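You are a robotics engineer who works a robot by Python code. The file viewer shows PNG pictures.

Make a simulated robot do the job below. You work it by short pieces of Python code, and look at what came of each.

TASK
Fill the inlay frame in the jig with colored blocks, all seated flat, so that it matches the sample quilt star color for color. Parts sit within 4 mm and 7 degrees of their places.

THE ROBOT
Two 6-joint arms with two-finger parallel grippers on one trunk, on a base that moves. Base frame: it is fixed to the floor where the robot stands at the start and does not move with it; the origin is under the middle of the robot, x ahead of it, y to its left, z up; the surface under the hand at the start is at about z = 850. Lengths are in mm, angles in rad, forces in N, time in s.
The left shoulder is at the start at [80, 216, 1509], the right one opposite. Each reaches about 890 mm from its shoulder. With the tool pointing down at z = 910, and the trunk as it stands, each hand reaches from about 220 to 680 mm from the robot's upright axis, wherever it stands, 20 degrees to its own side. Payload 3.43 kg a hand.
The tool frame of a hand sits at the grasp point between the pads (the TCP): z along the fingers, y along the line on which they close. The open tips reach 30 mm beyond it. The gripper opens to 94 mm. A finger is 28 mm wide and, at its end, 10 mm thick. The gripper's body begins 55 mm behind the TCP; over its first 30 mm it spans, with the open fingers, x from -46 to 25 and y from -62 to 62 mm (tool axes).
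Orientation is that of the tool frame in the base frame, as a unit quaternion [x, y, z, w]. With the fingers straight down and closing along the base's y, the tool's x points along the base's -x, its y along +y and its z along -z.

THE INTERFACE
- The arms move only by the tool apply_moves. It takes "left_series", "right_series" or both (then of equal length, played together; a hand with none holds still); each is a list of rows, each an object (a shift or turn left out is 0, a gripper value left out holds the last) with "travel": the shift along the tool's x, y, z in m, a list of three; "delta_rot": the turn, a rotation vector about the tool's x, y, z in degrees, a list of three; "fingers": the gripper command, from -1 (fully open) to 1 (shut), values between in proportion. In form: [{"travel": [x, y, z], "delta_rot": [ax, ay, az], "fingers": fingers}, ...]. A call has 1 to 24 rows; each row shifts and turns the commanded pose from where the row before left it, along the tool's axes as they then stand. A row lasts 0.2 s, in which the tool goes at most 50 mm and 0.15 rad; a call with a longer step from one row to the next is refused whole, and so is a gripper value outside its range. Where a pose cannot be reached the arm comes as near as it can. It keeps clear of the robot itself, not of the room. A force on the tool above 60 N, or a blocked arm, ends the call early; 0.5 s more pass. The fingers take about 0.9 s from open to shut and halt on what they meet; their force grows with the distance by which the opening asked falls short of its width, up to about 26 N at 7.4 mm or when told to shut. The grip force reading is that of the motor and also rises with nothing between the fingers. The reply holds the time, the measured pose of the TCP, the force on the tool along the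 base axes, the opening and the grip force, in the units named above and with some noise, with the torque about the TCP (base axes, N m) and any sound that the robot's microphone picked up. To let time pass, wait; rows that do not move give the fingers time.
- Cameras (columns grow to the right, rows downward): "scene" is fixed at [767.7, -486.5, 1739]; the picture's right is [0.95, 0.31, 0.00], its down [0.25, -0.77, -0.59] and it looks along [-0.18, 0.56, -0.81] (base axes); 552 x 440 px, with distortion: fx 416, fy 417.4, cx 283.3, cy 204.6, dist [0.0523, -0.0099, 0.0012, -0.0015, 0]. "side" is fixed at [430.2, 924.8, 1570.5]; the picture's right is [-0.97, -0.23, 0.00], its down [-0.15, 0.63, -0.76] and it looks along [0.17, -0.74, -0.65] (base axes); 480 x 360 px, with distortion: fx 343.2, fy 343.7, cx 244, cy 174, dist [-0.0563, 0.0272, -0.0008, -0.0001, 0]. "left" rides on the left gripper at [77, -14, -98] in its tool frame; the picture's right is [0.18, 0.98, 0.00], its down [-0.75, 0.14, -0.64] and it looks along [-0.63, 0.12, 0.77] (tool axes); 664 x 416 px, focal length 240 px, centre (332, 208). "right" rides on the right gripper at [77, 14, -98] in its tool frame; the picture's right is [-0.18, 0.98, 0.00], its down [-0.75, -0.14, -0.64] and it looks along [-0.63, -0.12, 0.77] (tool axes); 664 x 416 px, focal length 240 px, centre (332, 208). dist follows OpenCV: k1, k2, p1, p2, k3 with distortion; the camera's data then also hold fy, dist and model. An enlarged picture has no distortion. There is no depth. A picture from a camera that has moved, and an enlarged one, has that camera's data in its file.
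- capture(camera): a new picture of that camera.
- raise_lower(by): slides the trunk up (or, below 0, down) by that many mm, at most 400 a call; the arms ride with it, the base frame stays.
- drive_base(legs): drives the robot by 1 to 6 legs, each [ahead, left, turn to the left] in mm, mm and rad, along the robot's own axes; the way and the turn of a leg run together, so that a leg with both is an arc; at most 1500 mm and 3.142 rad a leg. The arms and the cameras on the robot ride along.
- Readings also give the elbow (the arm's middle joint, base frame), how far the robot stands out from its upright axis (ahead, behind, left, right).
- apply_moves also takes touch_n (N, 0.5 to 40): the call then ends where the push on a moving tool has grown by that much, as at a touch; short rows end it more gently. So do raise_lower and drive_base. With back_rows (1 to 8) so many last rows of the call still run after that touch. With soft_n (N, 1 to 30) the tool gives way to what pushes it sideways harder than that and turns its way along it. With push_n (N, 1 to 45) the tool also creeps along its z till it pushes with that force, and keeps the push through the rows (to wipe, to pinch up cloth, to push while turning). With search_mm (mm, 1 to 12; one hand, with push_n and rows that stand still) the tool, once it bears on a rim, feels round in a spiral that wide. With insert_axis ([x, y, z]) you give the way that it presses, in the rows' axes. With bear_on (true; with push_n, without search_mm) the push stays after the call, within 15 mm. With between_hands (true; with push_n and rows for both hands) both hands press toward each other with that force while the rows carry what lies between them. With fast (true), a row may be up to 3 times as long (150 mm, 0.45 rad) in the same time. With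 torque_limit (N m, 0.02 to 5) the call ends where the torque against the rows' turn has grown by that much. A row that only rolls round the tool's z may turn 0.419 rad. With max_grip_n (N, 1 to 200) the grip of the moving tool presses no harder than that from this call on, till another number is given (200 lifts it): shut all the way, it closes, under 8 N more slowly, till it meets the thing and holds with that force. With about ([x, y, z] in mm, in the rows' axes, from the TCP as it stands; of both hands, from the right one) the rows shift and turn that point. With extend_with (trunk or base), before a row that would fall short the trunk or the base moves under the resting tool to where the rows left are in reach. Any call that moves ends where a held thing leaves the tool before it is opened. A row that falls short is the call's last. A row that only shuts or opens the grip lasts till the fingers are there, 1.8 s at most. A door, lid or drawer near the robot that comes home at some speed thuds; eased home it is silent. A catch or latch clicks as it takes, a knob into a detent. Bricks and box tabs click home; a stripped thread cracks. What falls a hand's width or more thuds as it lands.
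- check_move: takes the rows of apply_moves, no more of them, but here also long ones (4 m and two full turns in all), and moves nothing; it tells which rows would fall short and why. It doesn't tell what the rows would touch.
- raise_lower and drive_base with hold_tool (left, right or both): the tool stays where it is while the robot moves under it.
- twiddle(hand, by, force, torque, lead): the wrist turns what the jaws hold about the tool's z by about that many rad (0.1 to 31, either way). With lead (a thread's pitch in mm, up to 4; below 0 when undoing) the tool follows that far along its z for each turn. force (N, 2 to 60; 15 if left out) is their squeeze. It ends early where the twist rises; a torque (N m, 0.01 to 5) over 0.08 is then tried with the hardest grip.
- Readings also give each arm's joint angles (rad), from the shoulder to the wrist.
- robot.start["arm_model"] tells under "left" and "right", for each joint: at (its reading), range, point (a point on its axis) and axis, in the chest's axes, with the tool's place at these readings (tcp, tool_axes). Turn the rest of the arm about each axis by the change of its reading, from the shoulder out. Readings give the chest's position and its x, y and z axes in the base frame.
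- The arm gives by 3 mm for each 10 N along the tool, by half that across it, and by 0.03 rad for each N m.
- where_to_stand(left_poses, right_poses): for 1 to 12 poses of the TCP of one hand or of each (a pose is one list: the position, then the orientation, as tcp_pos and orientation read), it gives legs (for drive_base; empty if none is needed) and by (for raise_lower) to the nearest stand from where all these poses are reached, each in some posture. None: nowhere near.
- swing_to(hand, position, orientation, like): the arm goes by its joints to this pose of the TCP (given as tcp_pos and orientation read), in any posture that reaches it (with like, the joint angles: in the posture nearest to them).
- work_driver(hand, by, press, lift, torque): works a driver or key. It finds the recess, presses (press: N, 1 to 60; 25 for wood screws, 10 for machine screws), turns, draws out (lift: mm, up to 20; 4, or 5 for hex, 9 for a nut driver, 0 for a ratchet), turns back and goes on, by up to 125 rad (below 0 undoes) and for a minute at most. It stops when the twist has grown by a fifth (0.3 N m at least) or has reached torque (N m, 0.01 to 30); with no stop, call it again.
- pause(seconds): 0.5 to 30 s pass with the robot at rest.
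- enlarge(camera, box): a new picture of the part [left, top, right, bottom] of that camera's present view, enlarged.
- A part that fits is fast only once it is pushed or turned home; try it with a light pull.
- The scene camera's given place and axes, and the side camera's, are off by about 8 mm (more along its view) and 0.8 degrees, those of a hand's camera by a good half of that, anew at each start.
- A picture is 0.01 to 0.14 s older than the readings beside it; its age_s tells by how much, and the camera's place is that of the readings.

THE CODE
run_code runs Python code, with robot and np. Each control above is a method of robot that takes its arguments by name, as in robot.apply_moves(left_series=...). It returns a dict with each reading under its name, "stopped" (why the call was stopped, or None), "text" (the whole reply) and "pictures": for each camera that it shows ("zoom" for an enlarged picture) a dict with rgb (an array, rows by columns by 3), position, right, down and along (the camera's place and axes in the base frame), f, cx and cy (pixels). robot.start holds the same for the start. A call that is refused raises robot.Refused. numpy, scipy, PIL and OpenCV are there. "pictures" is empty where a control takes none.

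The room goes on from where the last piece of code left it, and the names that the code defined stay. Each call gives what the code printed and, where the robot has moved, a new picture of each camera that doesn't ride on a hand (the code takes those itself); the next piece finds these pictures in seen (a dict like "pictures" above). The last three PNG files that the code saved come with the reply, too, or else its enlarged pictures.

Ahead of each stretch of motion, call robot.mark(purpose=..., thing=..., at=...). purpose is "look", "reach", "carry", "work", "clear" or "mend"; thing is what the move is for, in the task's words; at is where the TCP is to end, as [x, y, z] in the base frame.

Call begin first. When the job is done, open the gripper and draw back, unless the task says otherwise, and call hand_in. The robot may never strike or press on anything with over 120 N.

Request:
begin()

```text
The code runs in /workdir/runs/start0.
t: 0.0
left_tcp_pos: [474.4, 425.3, 1064.6]
left_orientation: [0.0, 1.0, 0.001, 0.0]
left_contact_force: [0.0, -0.7, 0.4]
left_moment: [-0.01, -0.02, -0.01]
left_grip_width: 94.1
left_gripper_force: 0.1
left_joint angles: [0.49, 0.3, 0.0, 1.693, 0.0, -1.993, -0.489]
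left_elbow: [205.2, 282.0, 1173.9]
right_tcp_pos: [532.1, -13.2, 1064.9]
right_orientation: [0.0, 1.0, 0.0, 0.0]
right_contact_force: [0.1, 0.5, 0.4]
right_moment: [0.02, 0.02, -0.03]
right_grip_width: 94.1
right_gripper_force: 0.1
right_joint angles: [-0.419, 0.426, 0.0, 1.499, 0.0, -1.925, 0.419]
right_elbow: [248.2, -140.3, 1197.1]
trunk travel left (down, up): [-840.0, 0.0]
robot x, y, heading: [0.3, 1.8, -0.001]
stands out: [582.0, 332.0, 488.0, 308.0]
chest position: [-0.7, -0.8, 1509.2]
chest axes: [[1.0, 0.0, -0.0002], [0.0, 1.0, -0.0001], [0.0002, 0.0001, 1.0]]
at 0 s; pictures: scene, side
```

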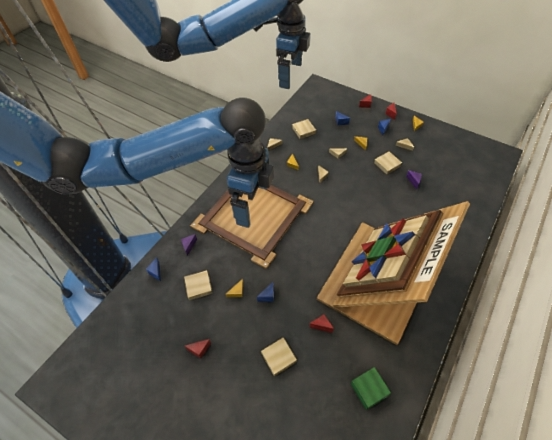

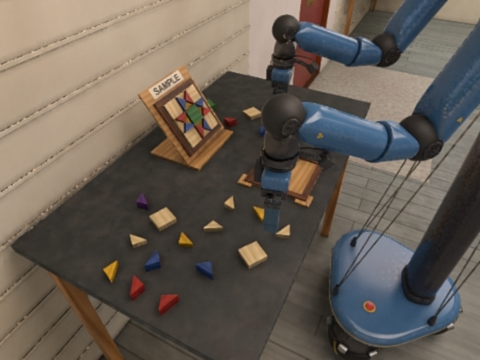

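```python
import os, json
from PIL import Image
print(robot.start.keys())
print(robot.start['arm_model'])
for c in ['left','right']:
    r=robot.capture(camera=c)
    print(r['text'])
    p=r['pictures'][c]
    print({k:v for k,v in p.items() if k!='rgb'})
    Image.fromarray(p['rgb']).resize((1328,832),Image.LANCZOS).save(f'{c}0.png')
    globals()['P0'+c]=p
print({k:v for k,v in robot.start['pictures']['scene'].items() if k!='rgb'})
```

```text
dict_keys(['stopped', 'text', 't', 'left_tcp_pos', 'left_orientation', 'left_contact_force', 'left_moment', 'left_grip_width', 'left_gripper_force', 'left_joint angles', 'left_elbow', 'right_tcp_pos', 'right_orientation', 'right_contact_force', 'right_moment', 'right_grip_width', 'right_gripper_force', 'right_joint angles', 'right_elbow', 'trunk travel left (down, up)', 'robot x, y, heading', 'stands out', 'chest position', 'chest axes', 'pictures', 'arm_model'])
{'left': {'at': [0.48956, 0.30002, 0.0, 1.69245, 0.0, -1.99247, -0.48956], 'range': [[-1.8675, 1.8675], [-1.15192, 2.16421], [0.0, 0.0], [0.03491, 2.56563], [-2.86234, 2.86234], [-2.00713, 2.00713], [-3.00197, 3.00197]], 'point': [[79.6, 215.5, 102.1], [79.6, 215.5, 0.2], [108.0, 230.6, -103.6], [205.5, 282.5, -335.0], [300.7, 333.3, -327.2], [474.5, 425.9, -238.7], [474.5, 425.9, -308.7]], 'axis': [[-0.0002, -0.0001, 1.0], [0.4703, -0.8825, 0.0], [0.0, 0.0, 0.0], [0.4703, -0.8825, 0.0], [-0.8051, -0.429, -0.4096], [0.4703, -0.8825, 0.0], [-0.0003, -0.0002, 1.0]], 'slides': [False, False, False, False, False, False, False], 'tcp': [474.6, 425.9, -443.7], 'tool_axes': [[-1.0, -0.0001, -0.0003], [-0.0001, 1.0, 0.0002], [0.0003, 0.0002, -1.0]]}, 'right': {'at': [-0.41958, 0.42656, 0.0, 1.49906, 0.0, -1.92562, 0.41958], 'range': [[-1.8675, 1.8675], [-1.15192, 2.16421], [0.0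, 0.0], [0.03491, 2.56563], [-2.86234, 2.86234], [-2.00713, 2.00713], [-3.00197, 3.00197]], 'point': [[79.6, -215.8, 102.1], [79.6, -215.8, 0.2], [120.7, -197.4, -98.8], [247.4, -140.9, -314.4], [346.2, -96.9, -313.8], [531.1, -14.4, -238.7], [531.1, -14.4, -308.7]], 'axis': [[0.0002, 0.0001, -1.0], [0.4074, -0.9133, 0.0], [0.0, 0.0, 0.0], [0.4074, -0.9133, 0.0], [0.8563, 0.382, 0.3476], [0.4073, -0.9133, 0.0001], [0.0002, 0.0, -1.0]], 'slides': [False, False, False, False, False, False, False], 'tcp': [531.1, -14.4, -443.7], 'tool_axes': [[-1.0, 0.0, -0.0002], [0.0, 1.0, 0.0], [0.0002, 0.0, -1.0]]}}
taken
{'position': array([ 397. ,  411.1, 1162.5]), 'right': array([-0.1839,  0.983 , -0.0011]), 'down': array([0.7533, 0.1416, 0.6422]), 'along': array([ 0.6314,  0.1172, -0.7665]), 'f': 240.0, 'cx': 332.0, 'cy': 208.0, 'age_s': 0.021}
taken
{'position': array([4.555e+02, 3.000e-01, 1.163e+03]), 'right': array([1.842e-01, 9.829e-01, 4.000e-04]), 'down': array([ 0.7538, -0.1416,  0.6417]), 'along': array([ 0.6307, -0.1179, -0.767 ]), 'f': 240.0, 'cx': 332.0, 'cy': 208.0, 'age_s': 0.033}
{'position': array([ 767.7, -486.5, 1739. ]), 'right': array([0.9494, 0.3142, 0.    ]), 'down': array([ 0.2543, -0.7683, -0.5874]), 'along': array([-0.1846,  0.5577, -0.8093]), 'f': 416.0, 'cx': 283.3, 'cy': 204.6, 'fy': 417.4, 'dist': array([ 0.0523, -0.0099,  0.0012, -0.0015,  0.    ]), 'model': 'radial', 'age_s': 0.015}
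at 0 s; pictures: left0.png, right0.png
```

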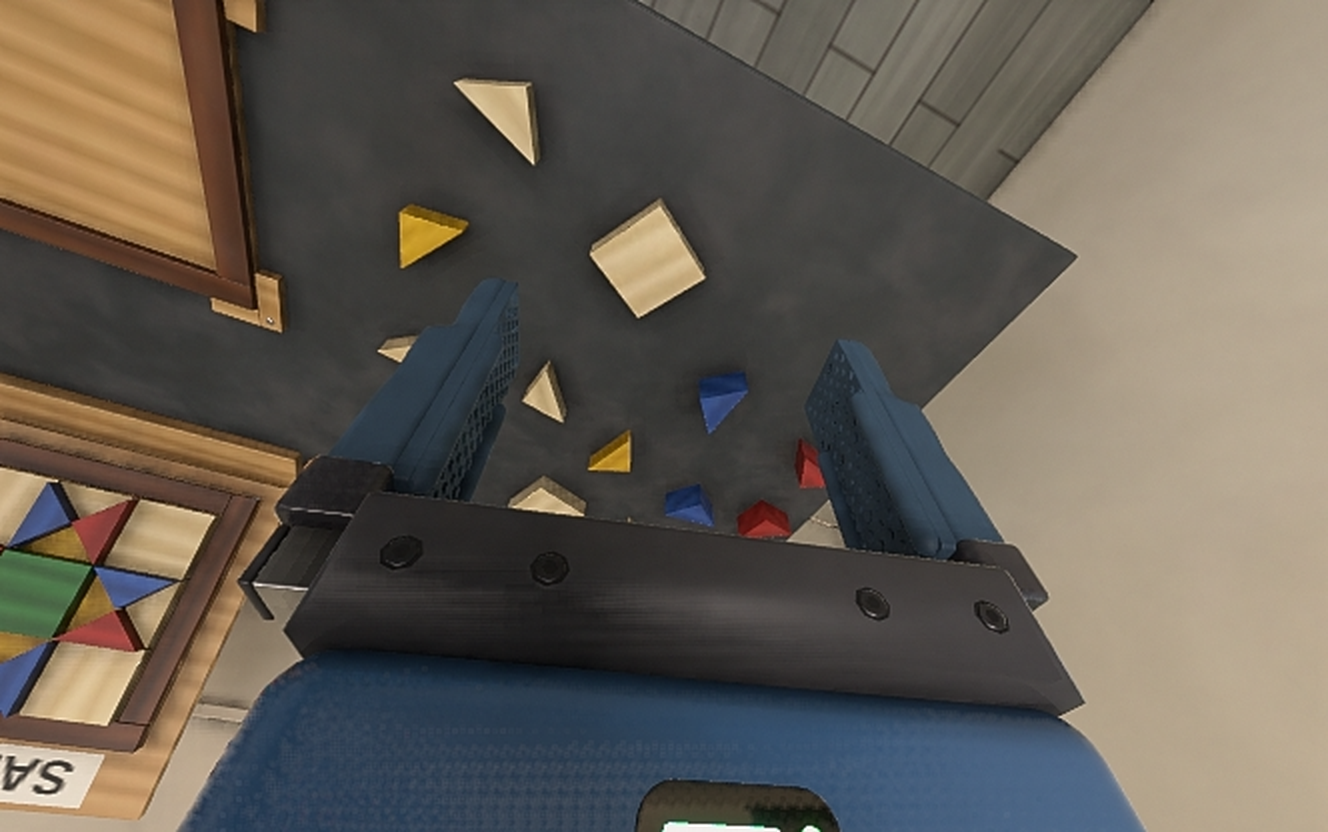

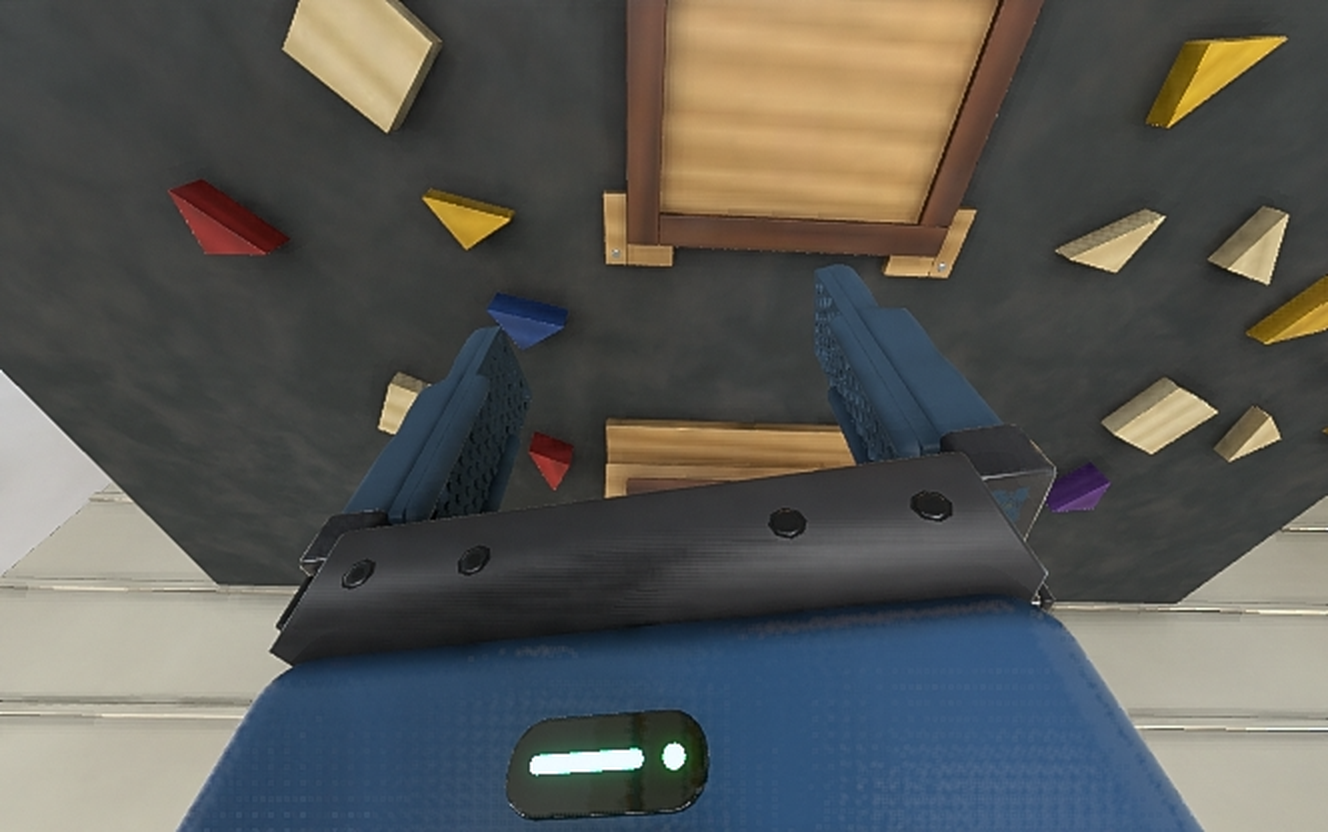

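```python
Z={}
def zoom(cam,box,name,sz=None):
    r=robot.enlarge(camera=cam,box=box)
    p=r['pictures']['zoom']
    Z[name]=p
    im=Image.fromarray(p['rgb'])
    print(name,p['rgb'].shape,{k:v for k,v in p.items() if k!='rgb'})
    if sz: im=im.resize((int(im.width*sz),int(im.height*sz)),Image.LANCZOS)
    im.save(name+'.png')
    return p
zoom('scene',[325,195,465,320],'s_sample')
zoom('side',[140,65,240,170],'d_sample')
zoom('scene',[180,165,320,275],'s_frame')
```

```text
s_sample (443, 552, 3) {'position': array([ 767.7, -486.5, 1739. ]), 'right': array([0.9494, 0.3142, 0.    ]), 'down': array([ 0.2543, -0.7683, -0.5874]), 'along': array([-0.1846,  0.5577, -0.8093]), 'f': 1486.2, 'cx': -120.5, 'cy': 34.0, 'age_s': 0.015}
d_sample (358, 480, 3) {'position': array([ 430.2,  924.8, 1570.5]), 'right': array([-0.9731, -0.2304,  0.    ]), 'down': array([-0.15  ,  0.6334, -0.7592]), 'along': array([ 0.1749, -0.7388, -0.6509]), 'f': 1162.2, 'cx': 424.5, 'cy': 371.7, 'age_s': 0.017}
s_frame (443, 552, 3) {'position': array([ 767.7, -486.5, 1739. ]), 'right': array([0.9494, 0.3142, 0.    ]), 'down': array([ 0.2543, -0.7683, -0.5874]), 'along': array([-0.1846,  0.5577, -0.8093]), 'f': 1645.1, 'cx': 406.6, 'cy': 160.9, 'age_s': 0.015}
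at 0 s; pictures: s_sample.png, d_sample.png, s_frame.png
```

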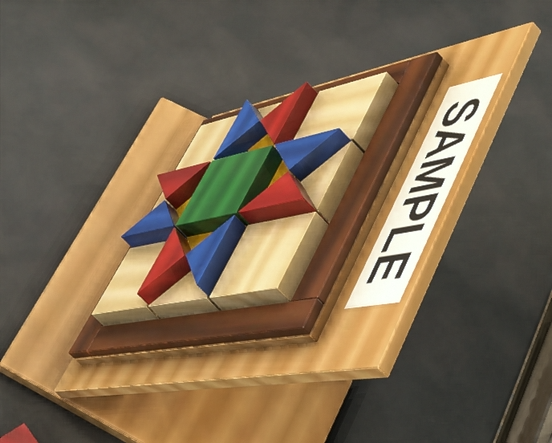

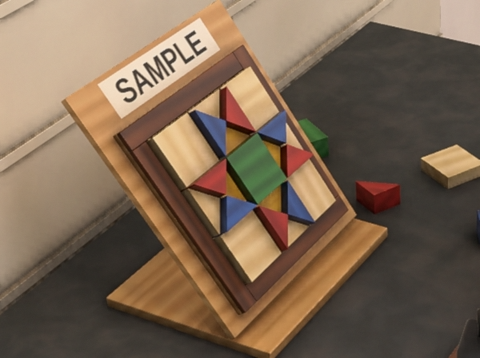

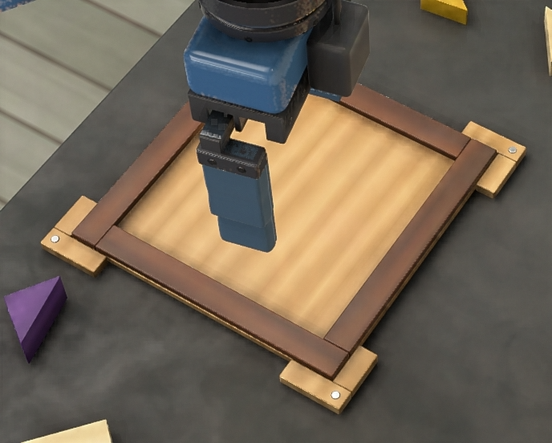

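```python
zoom('scene',[335,205,430,295],'s_sample2',2)
zoom('side',[155,80,225,150],'d_sample2',2)
zoom('left',[0,200,150,400],'l_sample2',1.5)
```

```text
s_sample2 (443, 552, 3) {'position': array([ 767.7, -486.5, 1739. ]), 'right': array([0.9494, 0.3142, 0.    ]), 'down': array([ 0.2543, -0.7683, -0.5874]), 'along': array([-0.1846,  0.5577, -0.8093]), 'f': 2060.2, 'cx': -213.4, 'cy': -1.8, 'age_s': 0.015}
d_sample2 (358, 480, 3) {'position': array([ 430.2,  924.8, 1570.5]), 'right': array([-0.9731, -0.2304,  0.    ]), 'down': array([-0.15  ,  0.6334, -0.7592]), 'along': array([ 0.1749, -0.7388, -0.6509]), 'f': 1743.9, 'cx': 515.8, 'cy': 480.1, 'age_s': 0.017}
l_sample2 (416, 664, 3) {'position': array([ 397. ,  411.1, 1162.5]), 'right': array([-0.1839,  0.983 , -0.0011]), 'down': array([0.7533, 0.1416, 0.6422]), 'along': array([ 0.6314,  0.1172, -0.7665]), 'f': 499.2, 'cx': 690.6, 'cy': 16.6, 'age_s': 0.021}
at 0 s; pictures: s_sample2.png, d_sample2.png, l_sample2.png
```

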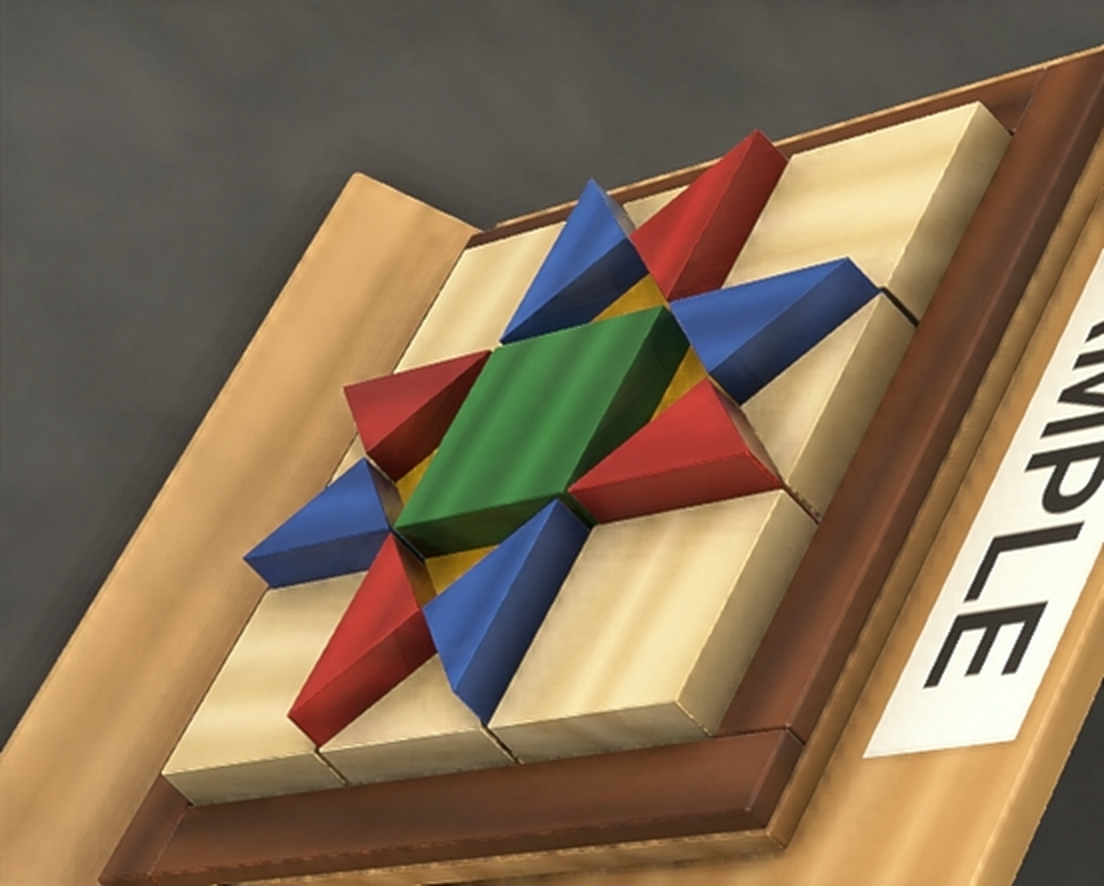

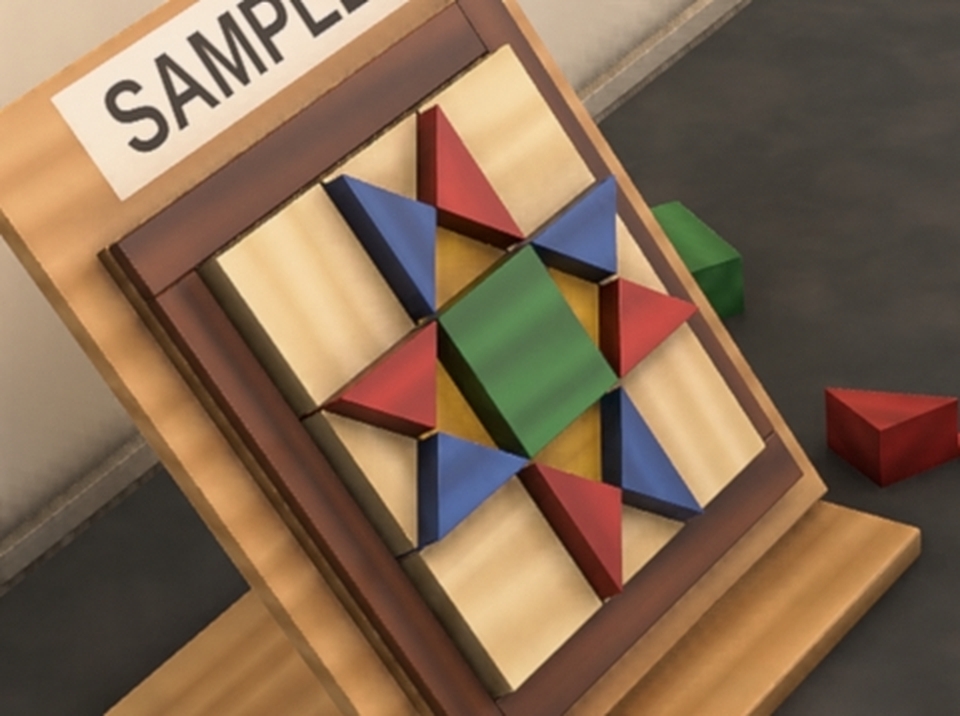

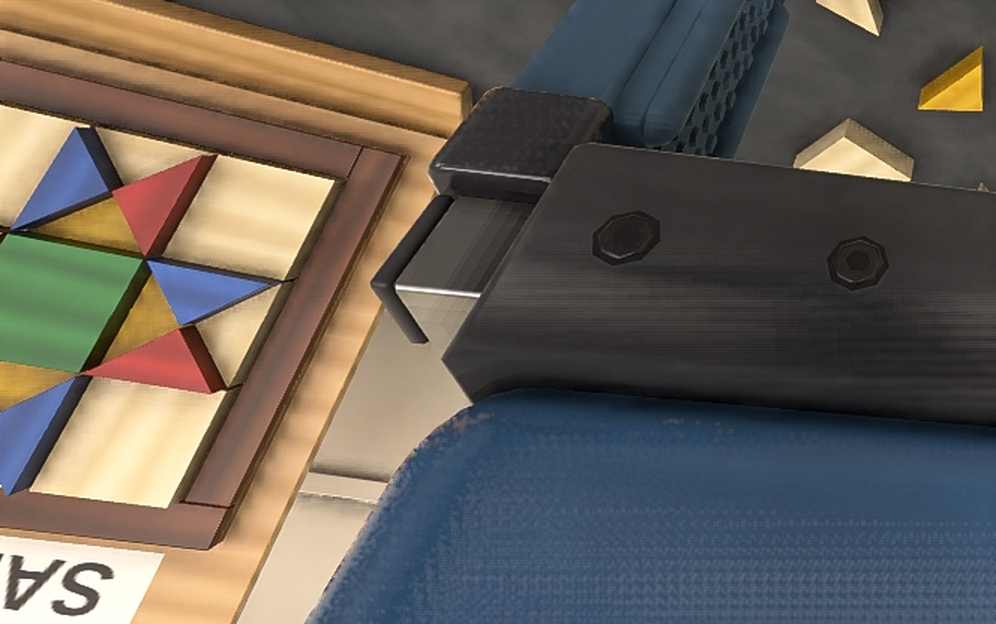

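```python
zoom('scene',[255,85,440,200],'s_left',2)
zoom('scene',[135,220,345,385],'s_right',2)
zoom('side',[90,180,305,325],'d_left',2.2)
```

```text
s_left (443, 552, 3) {'position': array([ 767.7, -486.5, 1739. ]), 'right': array([0.9494, 0.3142, 0.    ]), 'down': array([ 0.2543, -0.7683, -0.5874]), 'along': array([-0.1846,  0.5577, -0.8093]), 'f': 1246.8, 'cx': 84.7, 'cy': 406.1, 'age_s': 0.015}
s_right (443, 552, 3) {'position': array([ 767.7, -486.5, 1739. ]), 'right': array([0.9494, 0.3142, 0.    ]), 'down': array([ 0.2543, -0.7683, -0.5874]), 'along': array([-0.1846,  0.5577, -0.8093]), 'f': 1100.1, 'cx': 388.9, 'cy': -33.8, 'age_s': 0.015}
d_left (358, 480, 3) {'position': array([ 430.2,  924.8, 1570.5]), 'right': array([-0.9731, -0.2304,  0.    ]), 'down': array([-0.15  ,  0.6334, -0.7592]), 'along': array([ 0.1749, -0.7388, -0.6509]), 'f': 753.1, 'cx': 344.4, 'cy': 3.7, 'age_s': 0.017}
at 0 s; pictures: s_left.png, s_right.png, d_left.png
```

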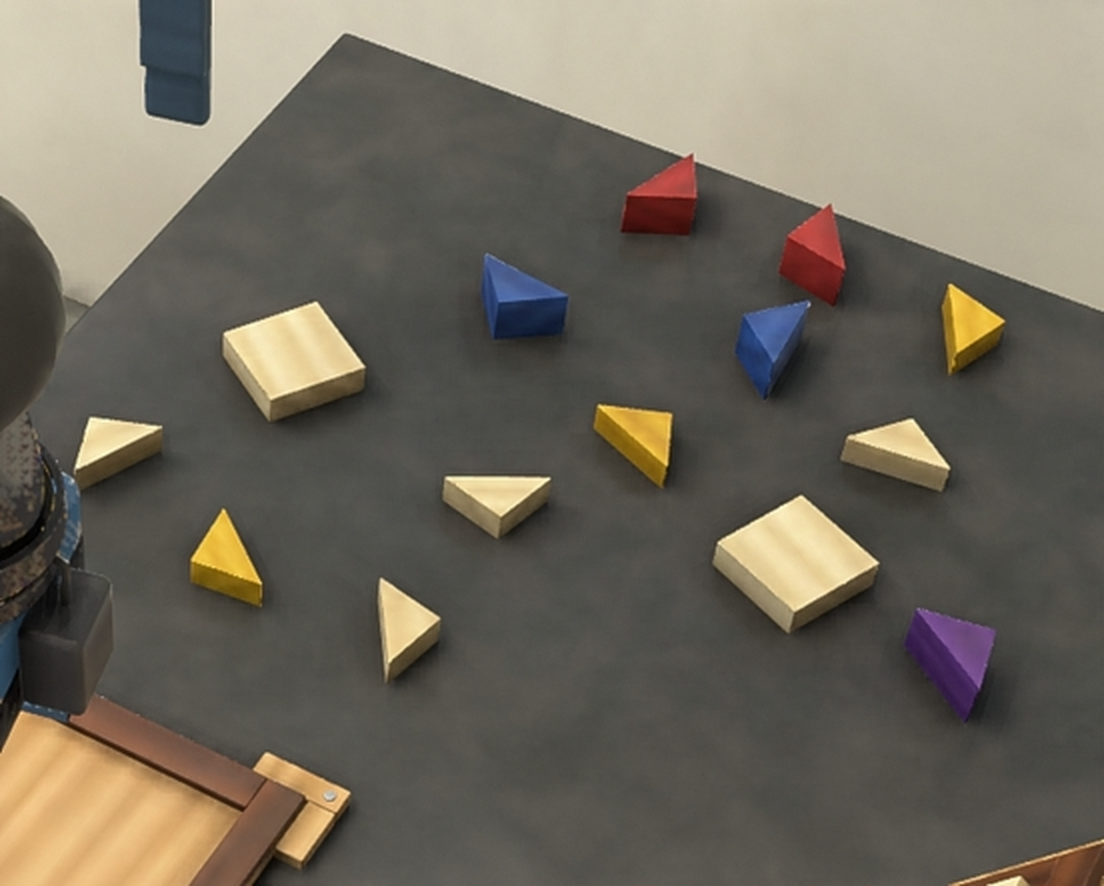

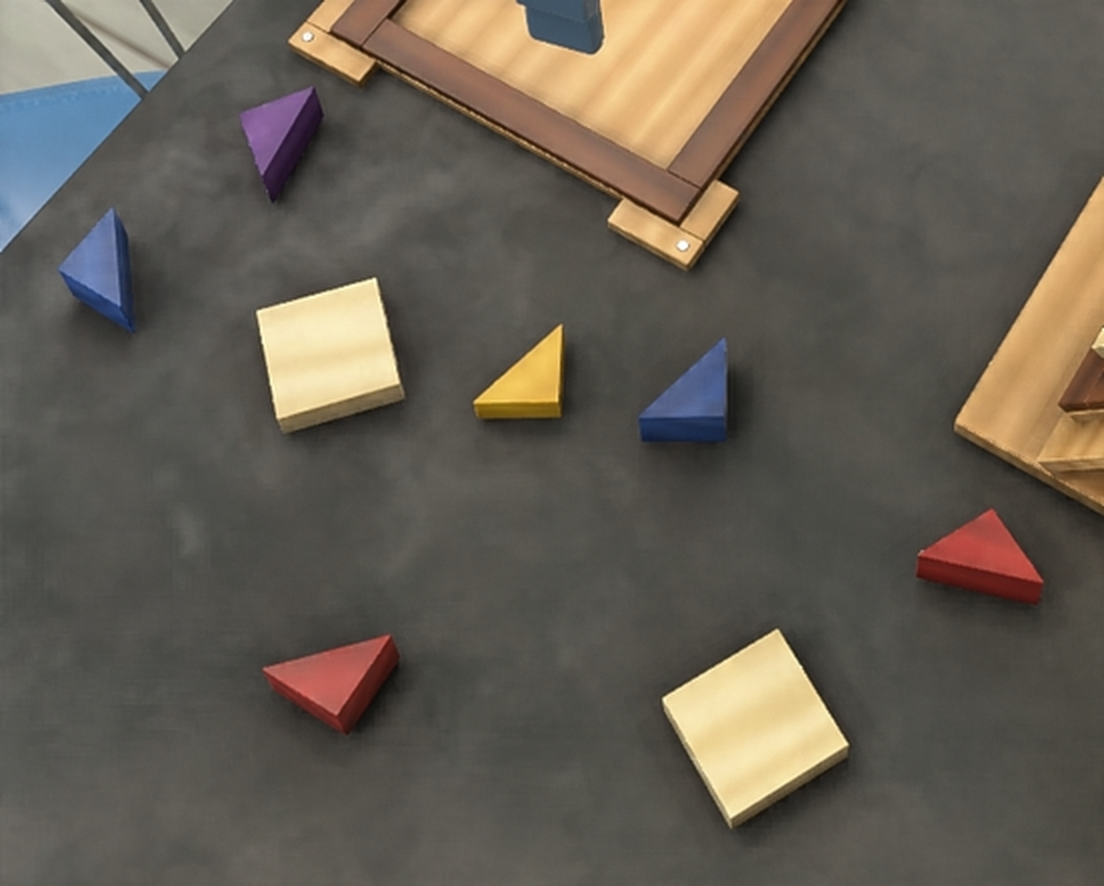

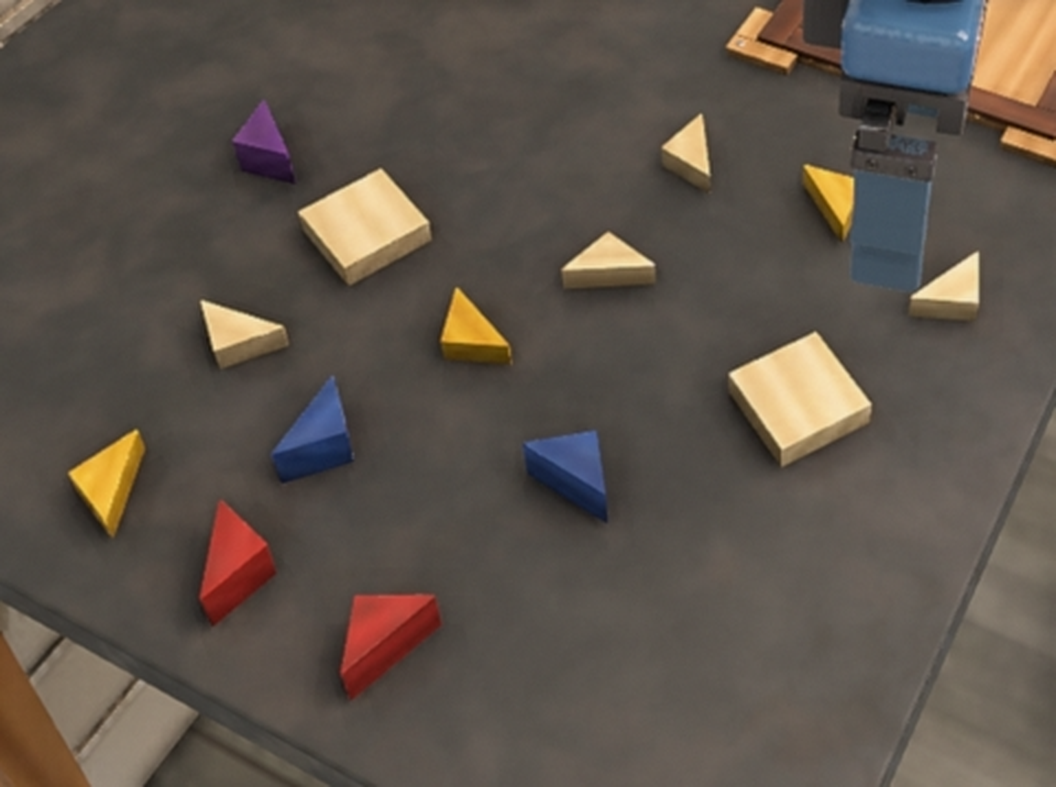

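```python
import time, cv2
from scipy.spatial.transform import Rotation as Rot
from scipy.optimize import least_squares
np.set_printoptions(precision=2,suppress=True,linewidth=150)
def camR(p): 
    R=np.array([p['right'],p['down'],p['along']],float)
    u,s,vt=np.linalg.svd(R); return u@vt
def ray(p,uv):
    d=np.array([(uv[0]-p['cx'])/p['f'],(uv[1]-p['cy'])/p['f'],1.0])@camR(p)
    return np.array(p['position'],float),d/np.linalg.norm(d)
def onz(p,uv,z):
    o,d=ray(p,uv); return o+d*(z-o[2])/d[2]
def tri(obs):
    A=np.zeros((3,3));b=np.zeros(3)
    rs=[ray(p,uv) for p,uv in obs]
    for o,d in rs:
        M=np.eye(3)-np.outer(d,d);A+=M;b+=M@o
    X=np.linalg.solve(A,b)
    return X,[round(float(np.linalg.norm(np.cross(X-o,d))),1) for o,d in rs]
S=Z['s_left'];D=Z['d_left'];L=P0left;Rr=P0right
h=lambda u,v,k=2:(u/k,v/k)
# cream square near
print(tri([(S,h(223,332)),(D,h(871,403,2.2)),(L,h(661,207))]))
print(tri([(S,h(317,302)),(D,h(782,445,2.2)),(L,h(705,277))]))
print(tri([(S,h(364,367)),(D,h(729,373,2.2)),(L,h(639,318))]))
print(tri([(S,h(270,399)),(D,h(816,332,2.2)),(L,h(590,254))]))
for uv in [(223,332),(317,302),(364,367),(270,399)]: print(onz(S,h(*uv),866))
for uv in [(871,403),(782,445),(729,373),(816,332)]: print(onz(D,h(*uv,2.2),866))
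for uv in [(661,207),(705,277),(639,318),(590,254)]: print(onz(L,h(*uv),866))
F=Z['s_frame']
for uv in [(113,225),(325,338),(456,159)]: print('frame',onz(F,uv,862))
for uv in [(659,214),(920,224)]: print('frame',onz(Rr,h(*uv),862))
```

```text
(array([491.67, 418.1 , 859.29]), [6.7, 7.6, 9.6])
(array([530.42, 454.17, 859.74]), [7.2, 8.0, 10.5])
(array([567.64, 416.26, 858.6 ]), [5.4, 7.7, 9.0])
(array([528.84, 379.03, 858.2 ]), [5.6, 7.5, 8.7])
[500.42 406.83 866.  ]
[539.15 442.71 866.  ]
[574.51 405.03 866.  ]
[536.67 368.98 866.  ]
[491.69 413.61 866.  ]
[530.42 448.71 866.  ]
[566.89 412.15 866.  ]
[528.33 375.62 866.  ]
[483.32 425.11 866.  ]
[520.75 460.96 866.  ]
[557.94 423.36 866.  ]
[519.3  386.34 866.  ]
frame [405.07  10.56 862.  ]
frame [562.36 -24.77 862.  ]
frame [598.11 129.53 862.  ]
frame [545.94 -19.6  862.  ]
frame [581.22 136.45 862.  ]
at 0 s; pictures: none, as the robot has not moved
```

```python
G=zoom('scene',[335,355,405,420],'s_green',1.5)
F2=zoom('side',[230,135,335,215],'d_frame',2)
F3=zoom('right',[290,0,530,150],'r_frame',2)
```

```text
s_green (443, 552, 3) {'position': array([ 767.7, -486.5, 1739. ]), 'right': array([0.95, 0.31, 0.  ]), 'down': array([ 0.25, -0.77, -0.59]), 'along': array([-0.18,  0.56, -0.81]), 'f': 2912.9, 'cx': -325.1, 'cy': -1037.8, 'age_s': 0.015}
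d_frame (358, 480, 3) {'position': array([ 430.2,  924.8, 1570.5]), 'right': array([-0.97, -0.23,  0.  ]), 'down': array([-0.15,  0.63, -0.76]), 'along': array([ 0.17, -0.74, -0.65]), 'f': 1533.0, 'cx': 67.0, 'cy': 174.5, 'age_s': 0.017}
r_frame (416, 664, 3) {'position': array([ 455.5,    0.3, 1163. ]), 'right': array([0.18, 0.98, 0.  ]), 'down': array([ 0.75, -0.14,  0.64]), 'along': array([ 0.63, -0.12, -0.77]), 'f': 664.0, 'cx': 116.2, 'cy': 575.5, 'age_s': 0.033}
at 0 s; pictures: s_green.png, d_frame.png, r_frame.png
```

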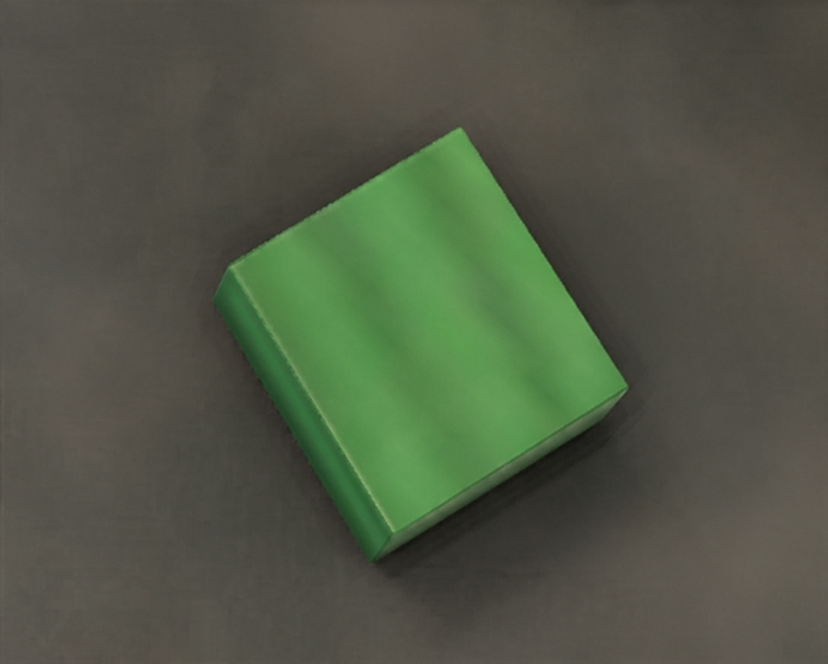

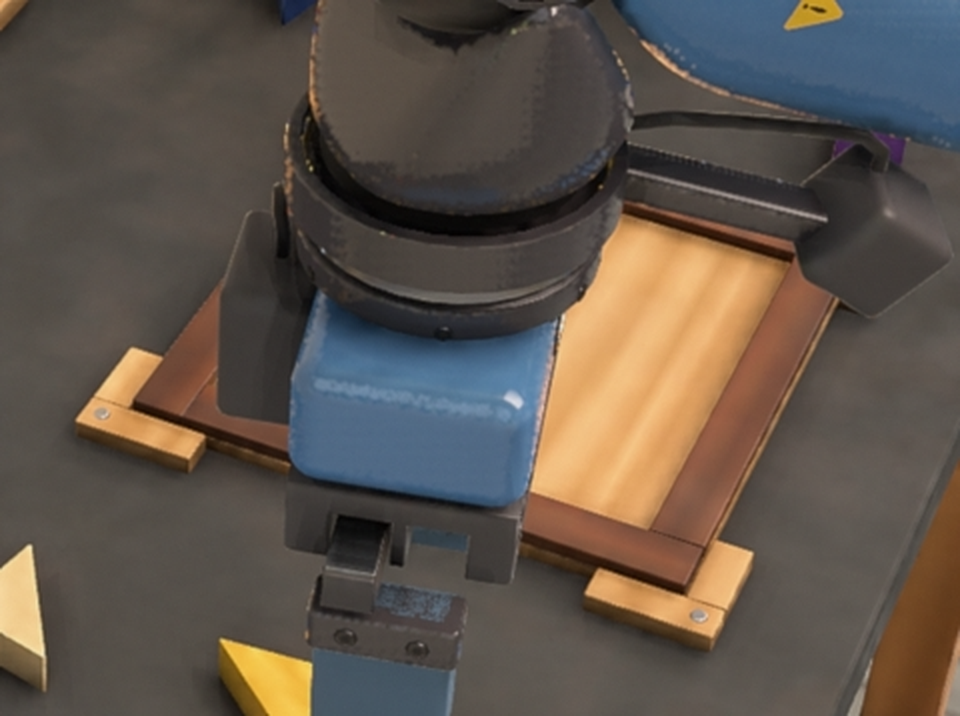

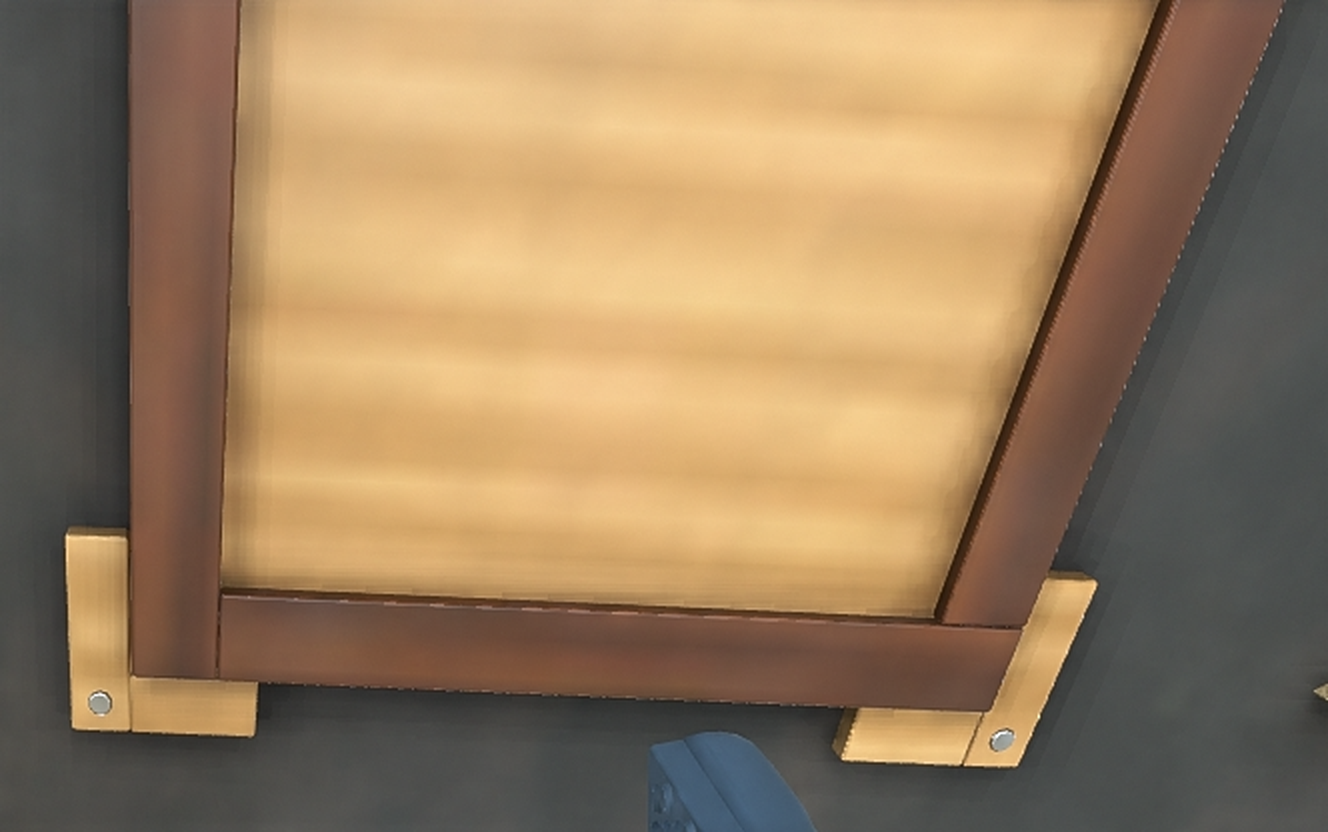

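```python
lib=r'''
import numpy as np, cv2
from PIL import Image, ImageDraw
from scipy.spatial.transform import Rotation as Rot
from scipy.optimize import least_squares
from scipy import ndimage as ndi
def R2(t): return np.array([[np.cos(t),-np.sin(t)],[np.sin(t),np.cos(t)]])
def wrap(a,p=2*np.pi): return (a+p/2)%p-p/2
# triangle: origin at the middle of the hypotenuse, +x toward the apex ; square: origin at centre
def poly(kind,a):
    if kind=='T': return np.array([[a/2,0],[0,a/2],[0,-a/2]])
    return np.array([[1,1],[-1,1],[-1,-1],[1,-1]])*a/2
def wpoly(kind,a,pose): return poly(kind,a)@R2(pose[2]).T+np.asarray(pose[:2])
def camR(p):
    R=np.array([p['right'],p['down'],p['along']],float)
    u,s,vt=np.linalg.svd(R); return u@vt
def campose(p,c=None):
    R=camR(p); o=np.array(p['position'],float)
    if c is not None:
        o=o+np.asarray(c[:3])@R
        R=Rot.from_rotvec(c[3:6]).as_matrix().T@R
    return o,R
def proj(p,X,c=None,oR=None):
    o,R=oR if oR is not None else campose(p,c)
    d=(np.asarray(X,float)-o)@R.T
    return np.stack([p['cx']+p['f']*d[...,0]/d[...,2],p['cy']+p['f']*d[...,1]/d[...,2]],-1)
def back(p,uv,z,c=None,oR=None):
    o,R=oR if oR is not None else campose(p,c)
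    uv=np.asarray(uv,float)
    d=np.stack([(uv[...,0]-p['cx'])/p['f'],(uv[...,1]-p['cy'])/p['f'],np.ones(uv.shape[:-1])],-1)@R
    return o+d*((z-o[2])/d[...,2])[...,None]
'''
open('lib1.py','w').write(lib); exec(lib)
SL=Z['s_left'];SR=Z['s_right'];DL=Z['d_left']
man={}
def add(cam,p,k,d):
    for n,v in d.items(): man.setdefault(n,[]).append((cam,p,np.array(v,float)/k))
add('scene',SL,2,dict(cT1=[(90,417),(162,426),(74,470)],cS1=[(223,332),(317,302),(364,367),(270,399)],yT1=[(191,563),(223,509),(262,585)],cT2=[(440,618),(380,578),(385,661)],cT3=[(499,515),(444,477),(551,478)],yT2=[(674,412),(596,405),(666,467)],bT1=[(496,302),(486,254),(567,295)],rT1=[(697,197),(693,154),(626,196)],rT2=[(785,239),(830,205),(845,268)],bT2=[(742,316),(808,301),(769,363)],yT3=[(1005,321),(949,284),(955,354)],cT4=[(913,418),(847,436),(950,468)],cS2=[(802,495),(879,564),(793,610),(716,542)],pT1=[(995,629),(917,608),(979,688)]))
add('scene',SR,2,dict(pT2=[(239,114),(315,87),(265,178)],bT3=[(59,270),(113,208),(120,310)],cS3=[(257,310),(375,278),(400,384),(279,418)],yT4=[(560,402),(562,324),(474,403)],bT4=[(726,416),(725,339),(640,417)],rT3=[(992,509),(918,556),(1043,582)],rT4=[(339,715),(263,670),(390,634)],cS4=[(778,629),(848,744),(729,817),(662,700)]))
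add('scene',G,1.5,dict(gS1=[(461,127),(628,387),(394,532),(231,265)]))
add('side',DL,2.2,dict(pT1=[(263,99),(233,141),(289,153)],cS2=[(381,168),(431,221),(346,266),(298,211)],cT2=[(702,114),(662,150),(709,171)],cT3=[(609,232),(562,269),(656,263)],yT2=[(457,288),(441,339),(511,344)],cT4=[(200,299),(215,352),(284,326)],bT2=[(332,376),(273,454),(348,432)],bT1=[(525,441),(597,430),(604,491)],yT3=[(137,429),(68,474),(109,523)],rT2=[(222,500),(268,543),(200,597)],rT1=[(354,595),(436,593),(340,673)],cS1=[(871,403),(782,445),(729,373),(816,332)],cT1=[(978,252),(980,301),(910,298)]))
add('left',P0left,2,dict(cT1=[(454,81),(526,86),(534,165)],yT1=[(399,211),(465,230),(401,268)],cS1=[(661,207),(705,277),(639,318),(590,254)],bT1=[(699,397),(747,391),(710,432)],cT3=[(523,400),(562,422)]))
add('right',P0right,2,dict(yT4=[(423,198),(510,219),(467,249)],rT4=[(169,191),(205,253),(270,255)],cS3=[(283,48),(388,132),(434,47)],yT1=[(1286,38),(1168,127)],cT2=[(1164,218),(1115,272)],cT3=[(1288,214),(1271,284)],cS2=[(1217,410),(1153,453)]))
names=list(man)
H0=dict(c=16,y=16,r=26,b=26,g=26,p=26)
pose={};pts=[]
for n in names:
    cam,p,uv=man[n][0]; X=back(p,uv,850+H0[n[0]])[:,:2]
    if n[1]=='T':
        m=(X[1]+X[2])/2; d=X[0]-m; pose[n]=np.r_[m,np.arctan2(d[1],d[0])]
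    else:
        m=X.mean(0); d=X[1]-X[0]; pose[n]=np.r_[m,np.arctan2(d[1],d[0])]
    V=wpoly(n[1],52,pose[n])
    off={'scene':[0,0],'side':[8,-6],'left':[17,-18],'right':[17,-6]}
    for cam,p,uv in man[n]:
        X=back(p,uv,850+H0[n[0]])[:,:2]+off[cam]
        for q,x in zip(uv,X):
            dd=np.linalg.norm(V-x,axis=1); pts.append((n,int(dd.argmin()),cam,p,q,dd.min()))
print(max(t[5] for t in pts))
cams=['scene','side','left','right']
def unpack(x):
    C={c:x[6*i:6*i+6] for i,c in enumerate(cams)}
    zt,aS,aT,hl,hh=x[24:29]
    P={n:x[29+3*i:32+3*i] for i,n in enumerate(names)}
    return C,zt,aS,aT,hl,hh,P
def res(x):
    C,zt,aS,aT,hl,hh,P=unpack(x); r=[]
    for n,i,cam,p,q,_ in pts:
        V=wpoly(n[1],aS if n[1]=='S' else aT,P[n])[i]
        r+=list((proj(p,np.r_[V,zt+(hl if n[0] in 'cy' else hh)],C[cam])-q)/0.7)
    for c in cams:
        s=(6,0.009) if c in('scene','side') else (3,0.005)
        r+=list(C[c][:3]/s[0])+list(C[c][3:]/s[1])
    r+=[(zt-850)/5,(hl-16)/3]
    return np.array(r)
x0=np.r_[np.zeros(24),850,52,52,16,26,np.concatenate([pose[n] for n in names])]
s=least_squares(res,x0,loss='soft_l1',x_scale='jac')
C,zt,aS,aT,hl,hh,P=unpack(s.x)
print(np.sqrt(np.mean(s.fun**2)),zt,aS,aT,hl,hh)
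for c in cams: print(c,C[c][:3],np.degrees(C[c][3:]))
for n in names: print(n,P[n][:2],round(np.degrees(P[n][2]),1))
```

```text
6.572601700958641
0.7400913123529287 848.2273310447763 52.82378457750021 51.367990266533944 15.386043972788599 25.282881829419114
scene [-3.62 -1.92 -0.7 ] [ 0.41 -0.35  0.1 ]
side [ 2.54  4.69 -2.41] [-0.22  0.15 -0.07]
left [-2.97 -0.2   1.65] [-0.06 -0.07 -0.21]
right [ 1.22  1.5  -1.28] [0.15 0.07 0.22]
cT1 [460.63 327.28] 142.6
cS1 [522.43 420.34] 43.6
yT1 [537.69 284.15] -141.7
cT2 [613.82 261.11] 19.0
cT3 [641.56 365.63] -72.4
yT2 [697.28 413.58] 53.6
bT1 [622.59 499.17] -111.6
rT1 [671.66 598.79] -30.5
rT2 [768.69 578.16] -162.7
bT2 [758.24 499.93] 169.2
yT3 [835.16 547.01] 12.8
cT4 [823.31 442.63] 83.5
cS2 [787.89 362.18] -37.3
pT1 [862.35 315.95] 41.7
pT2 [379.76 -59.74] 179.2
bT3 [ 335.79 -143.  ] -148.3
cS3 [ 439.26 -148.77] 35.4
yT4 [ 521.25 -130.03] -25.1
bT4 [ 593.06 -117.99] -25.7
rT3 [ 735.53 -158.97] 95.8
rT4 [ 499.67 -272.36] -55.7
cS4 [ 667.17 -242.05] -40.5
gS1 [ 857.74 -243.06] -43.3
at 0 s; pictures: none, as the robot has not moved
```

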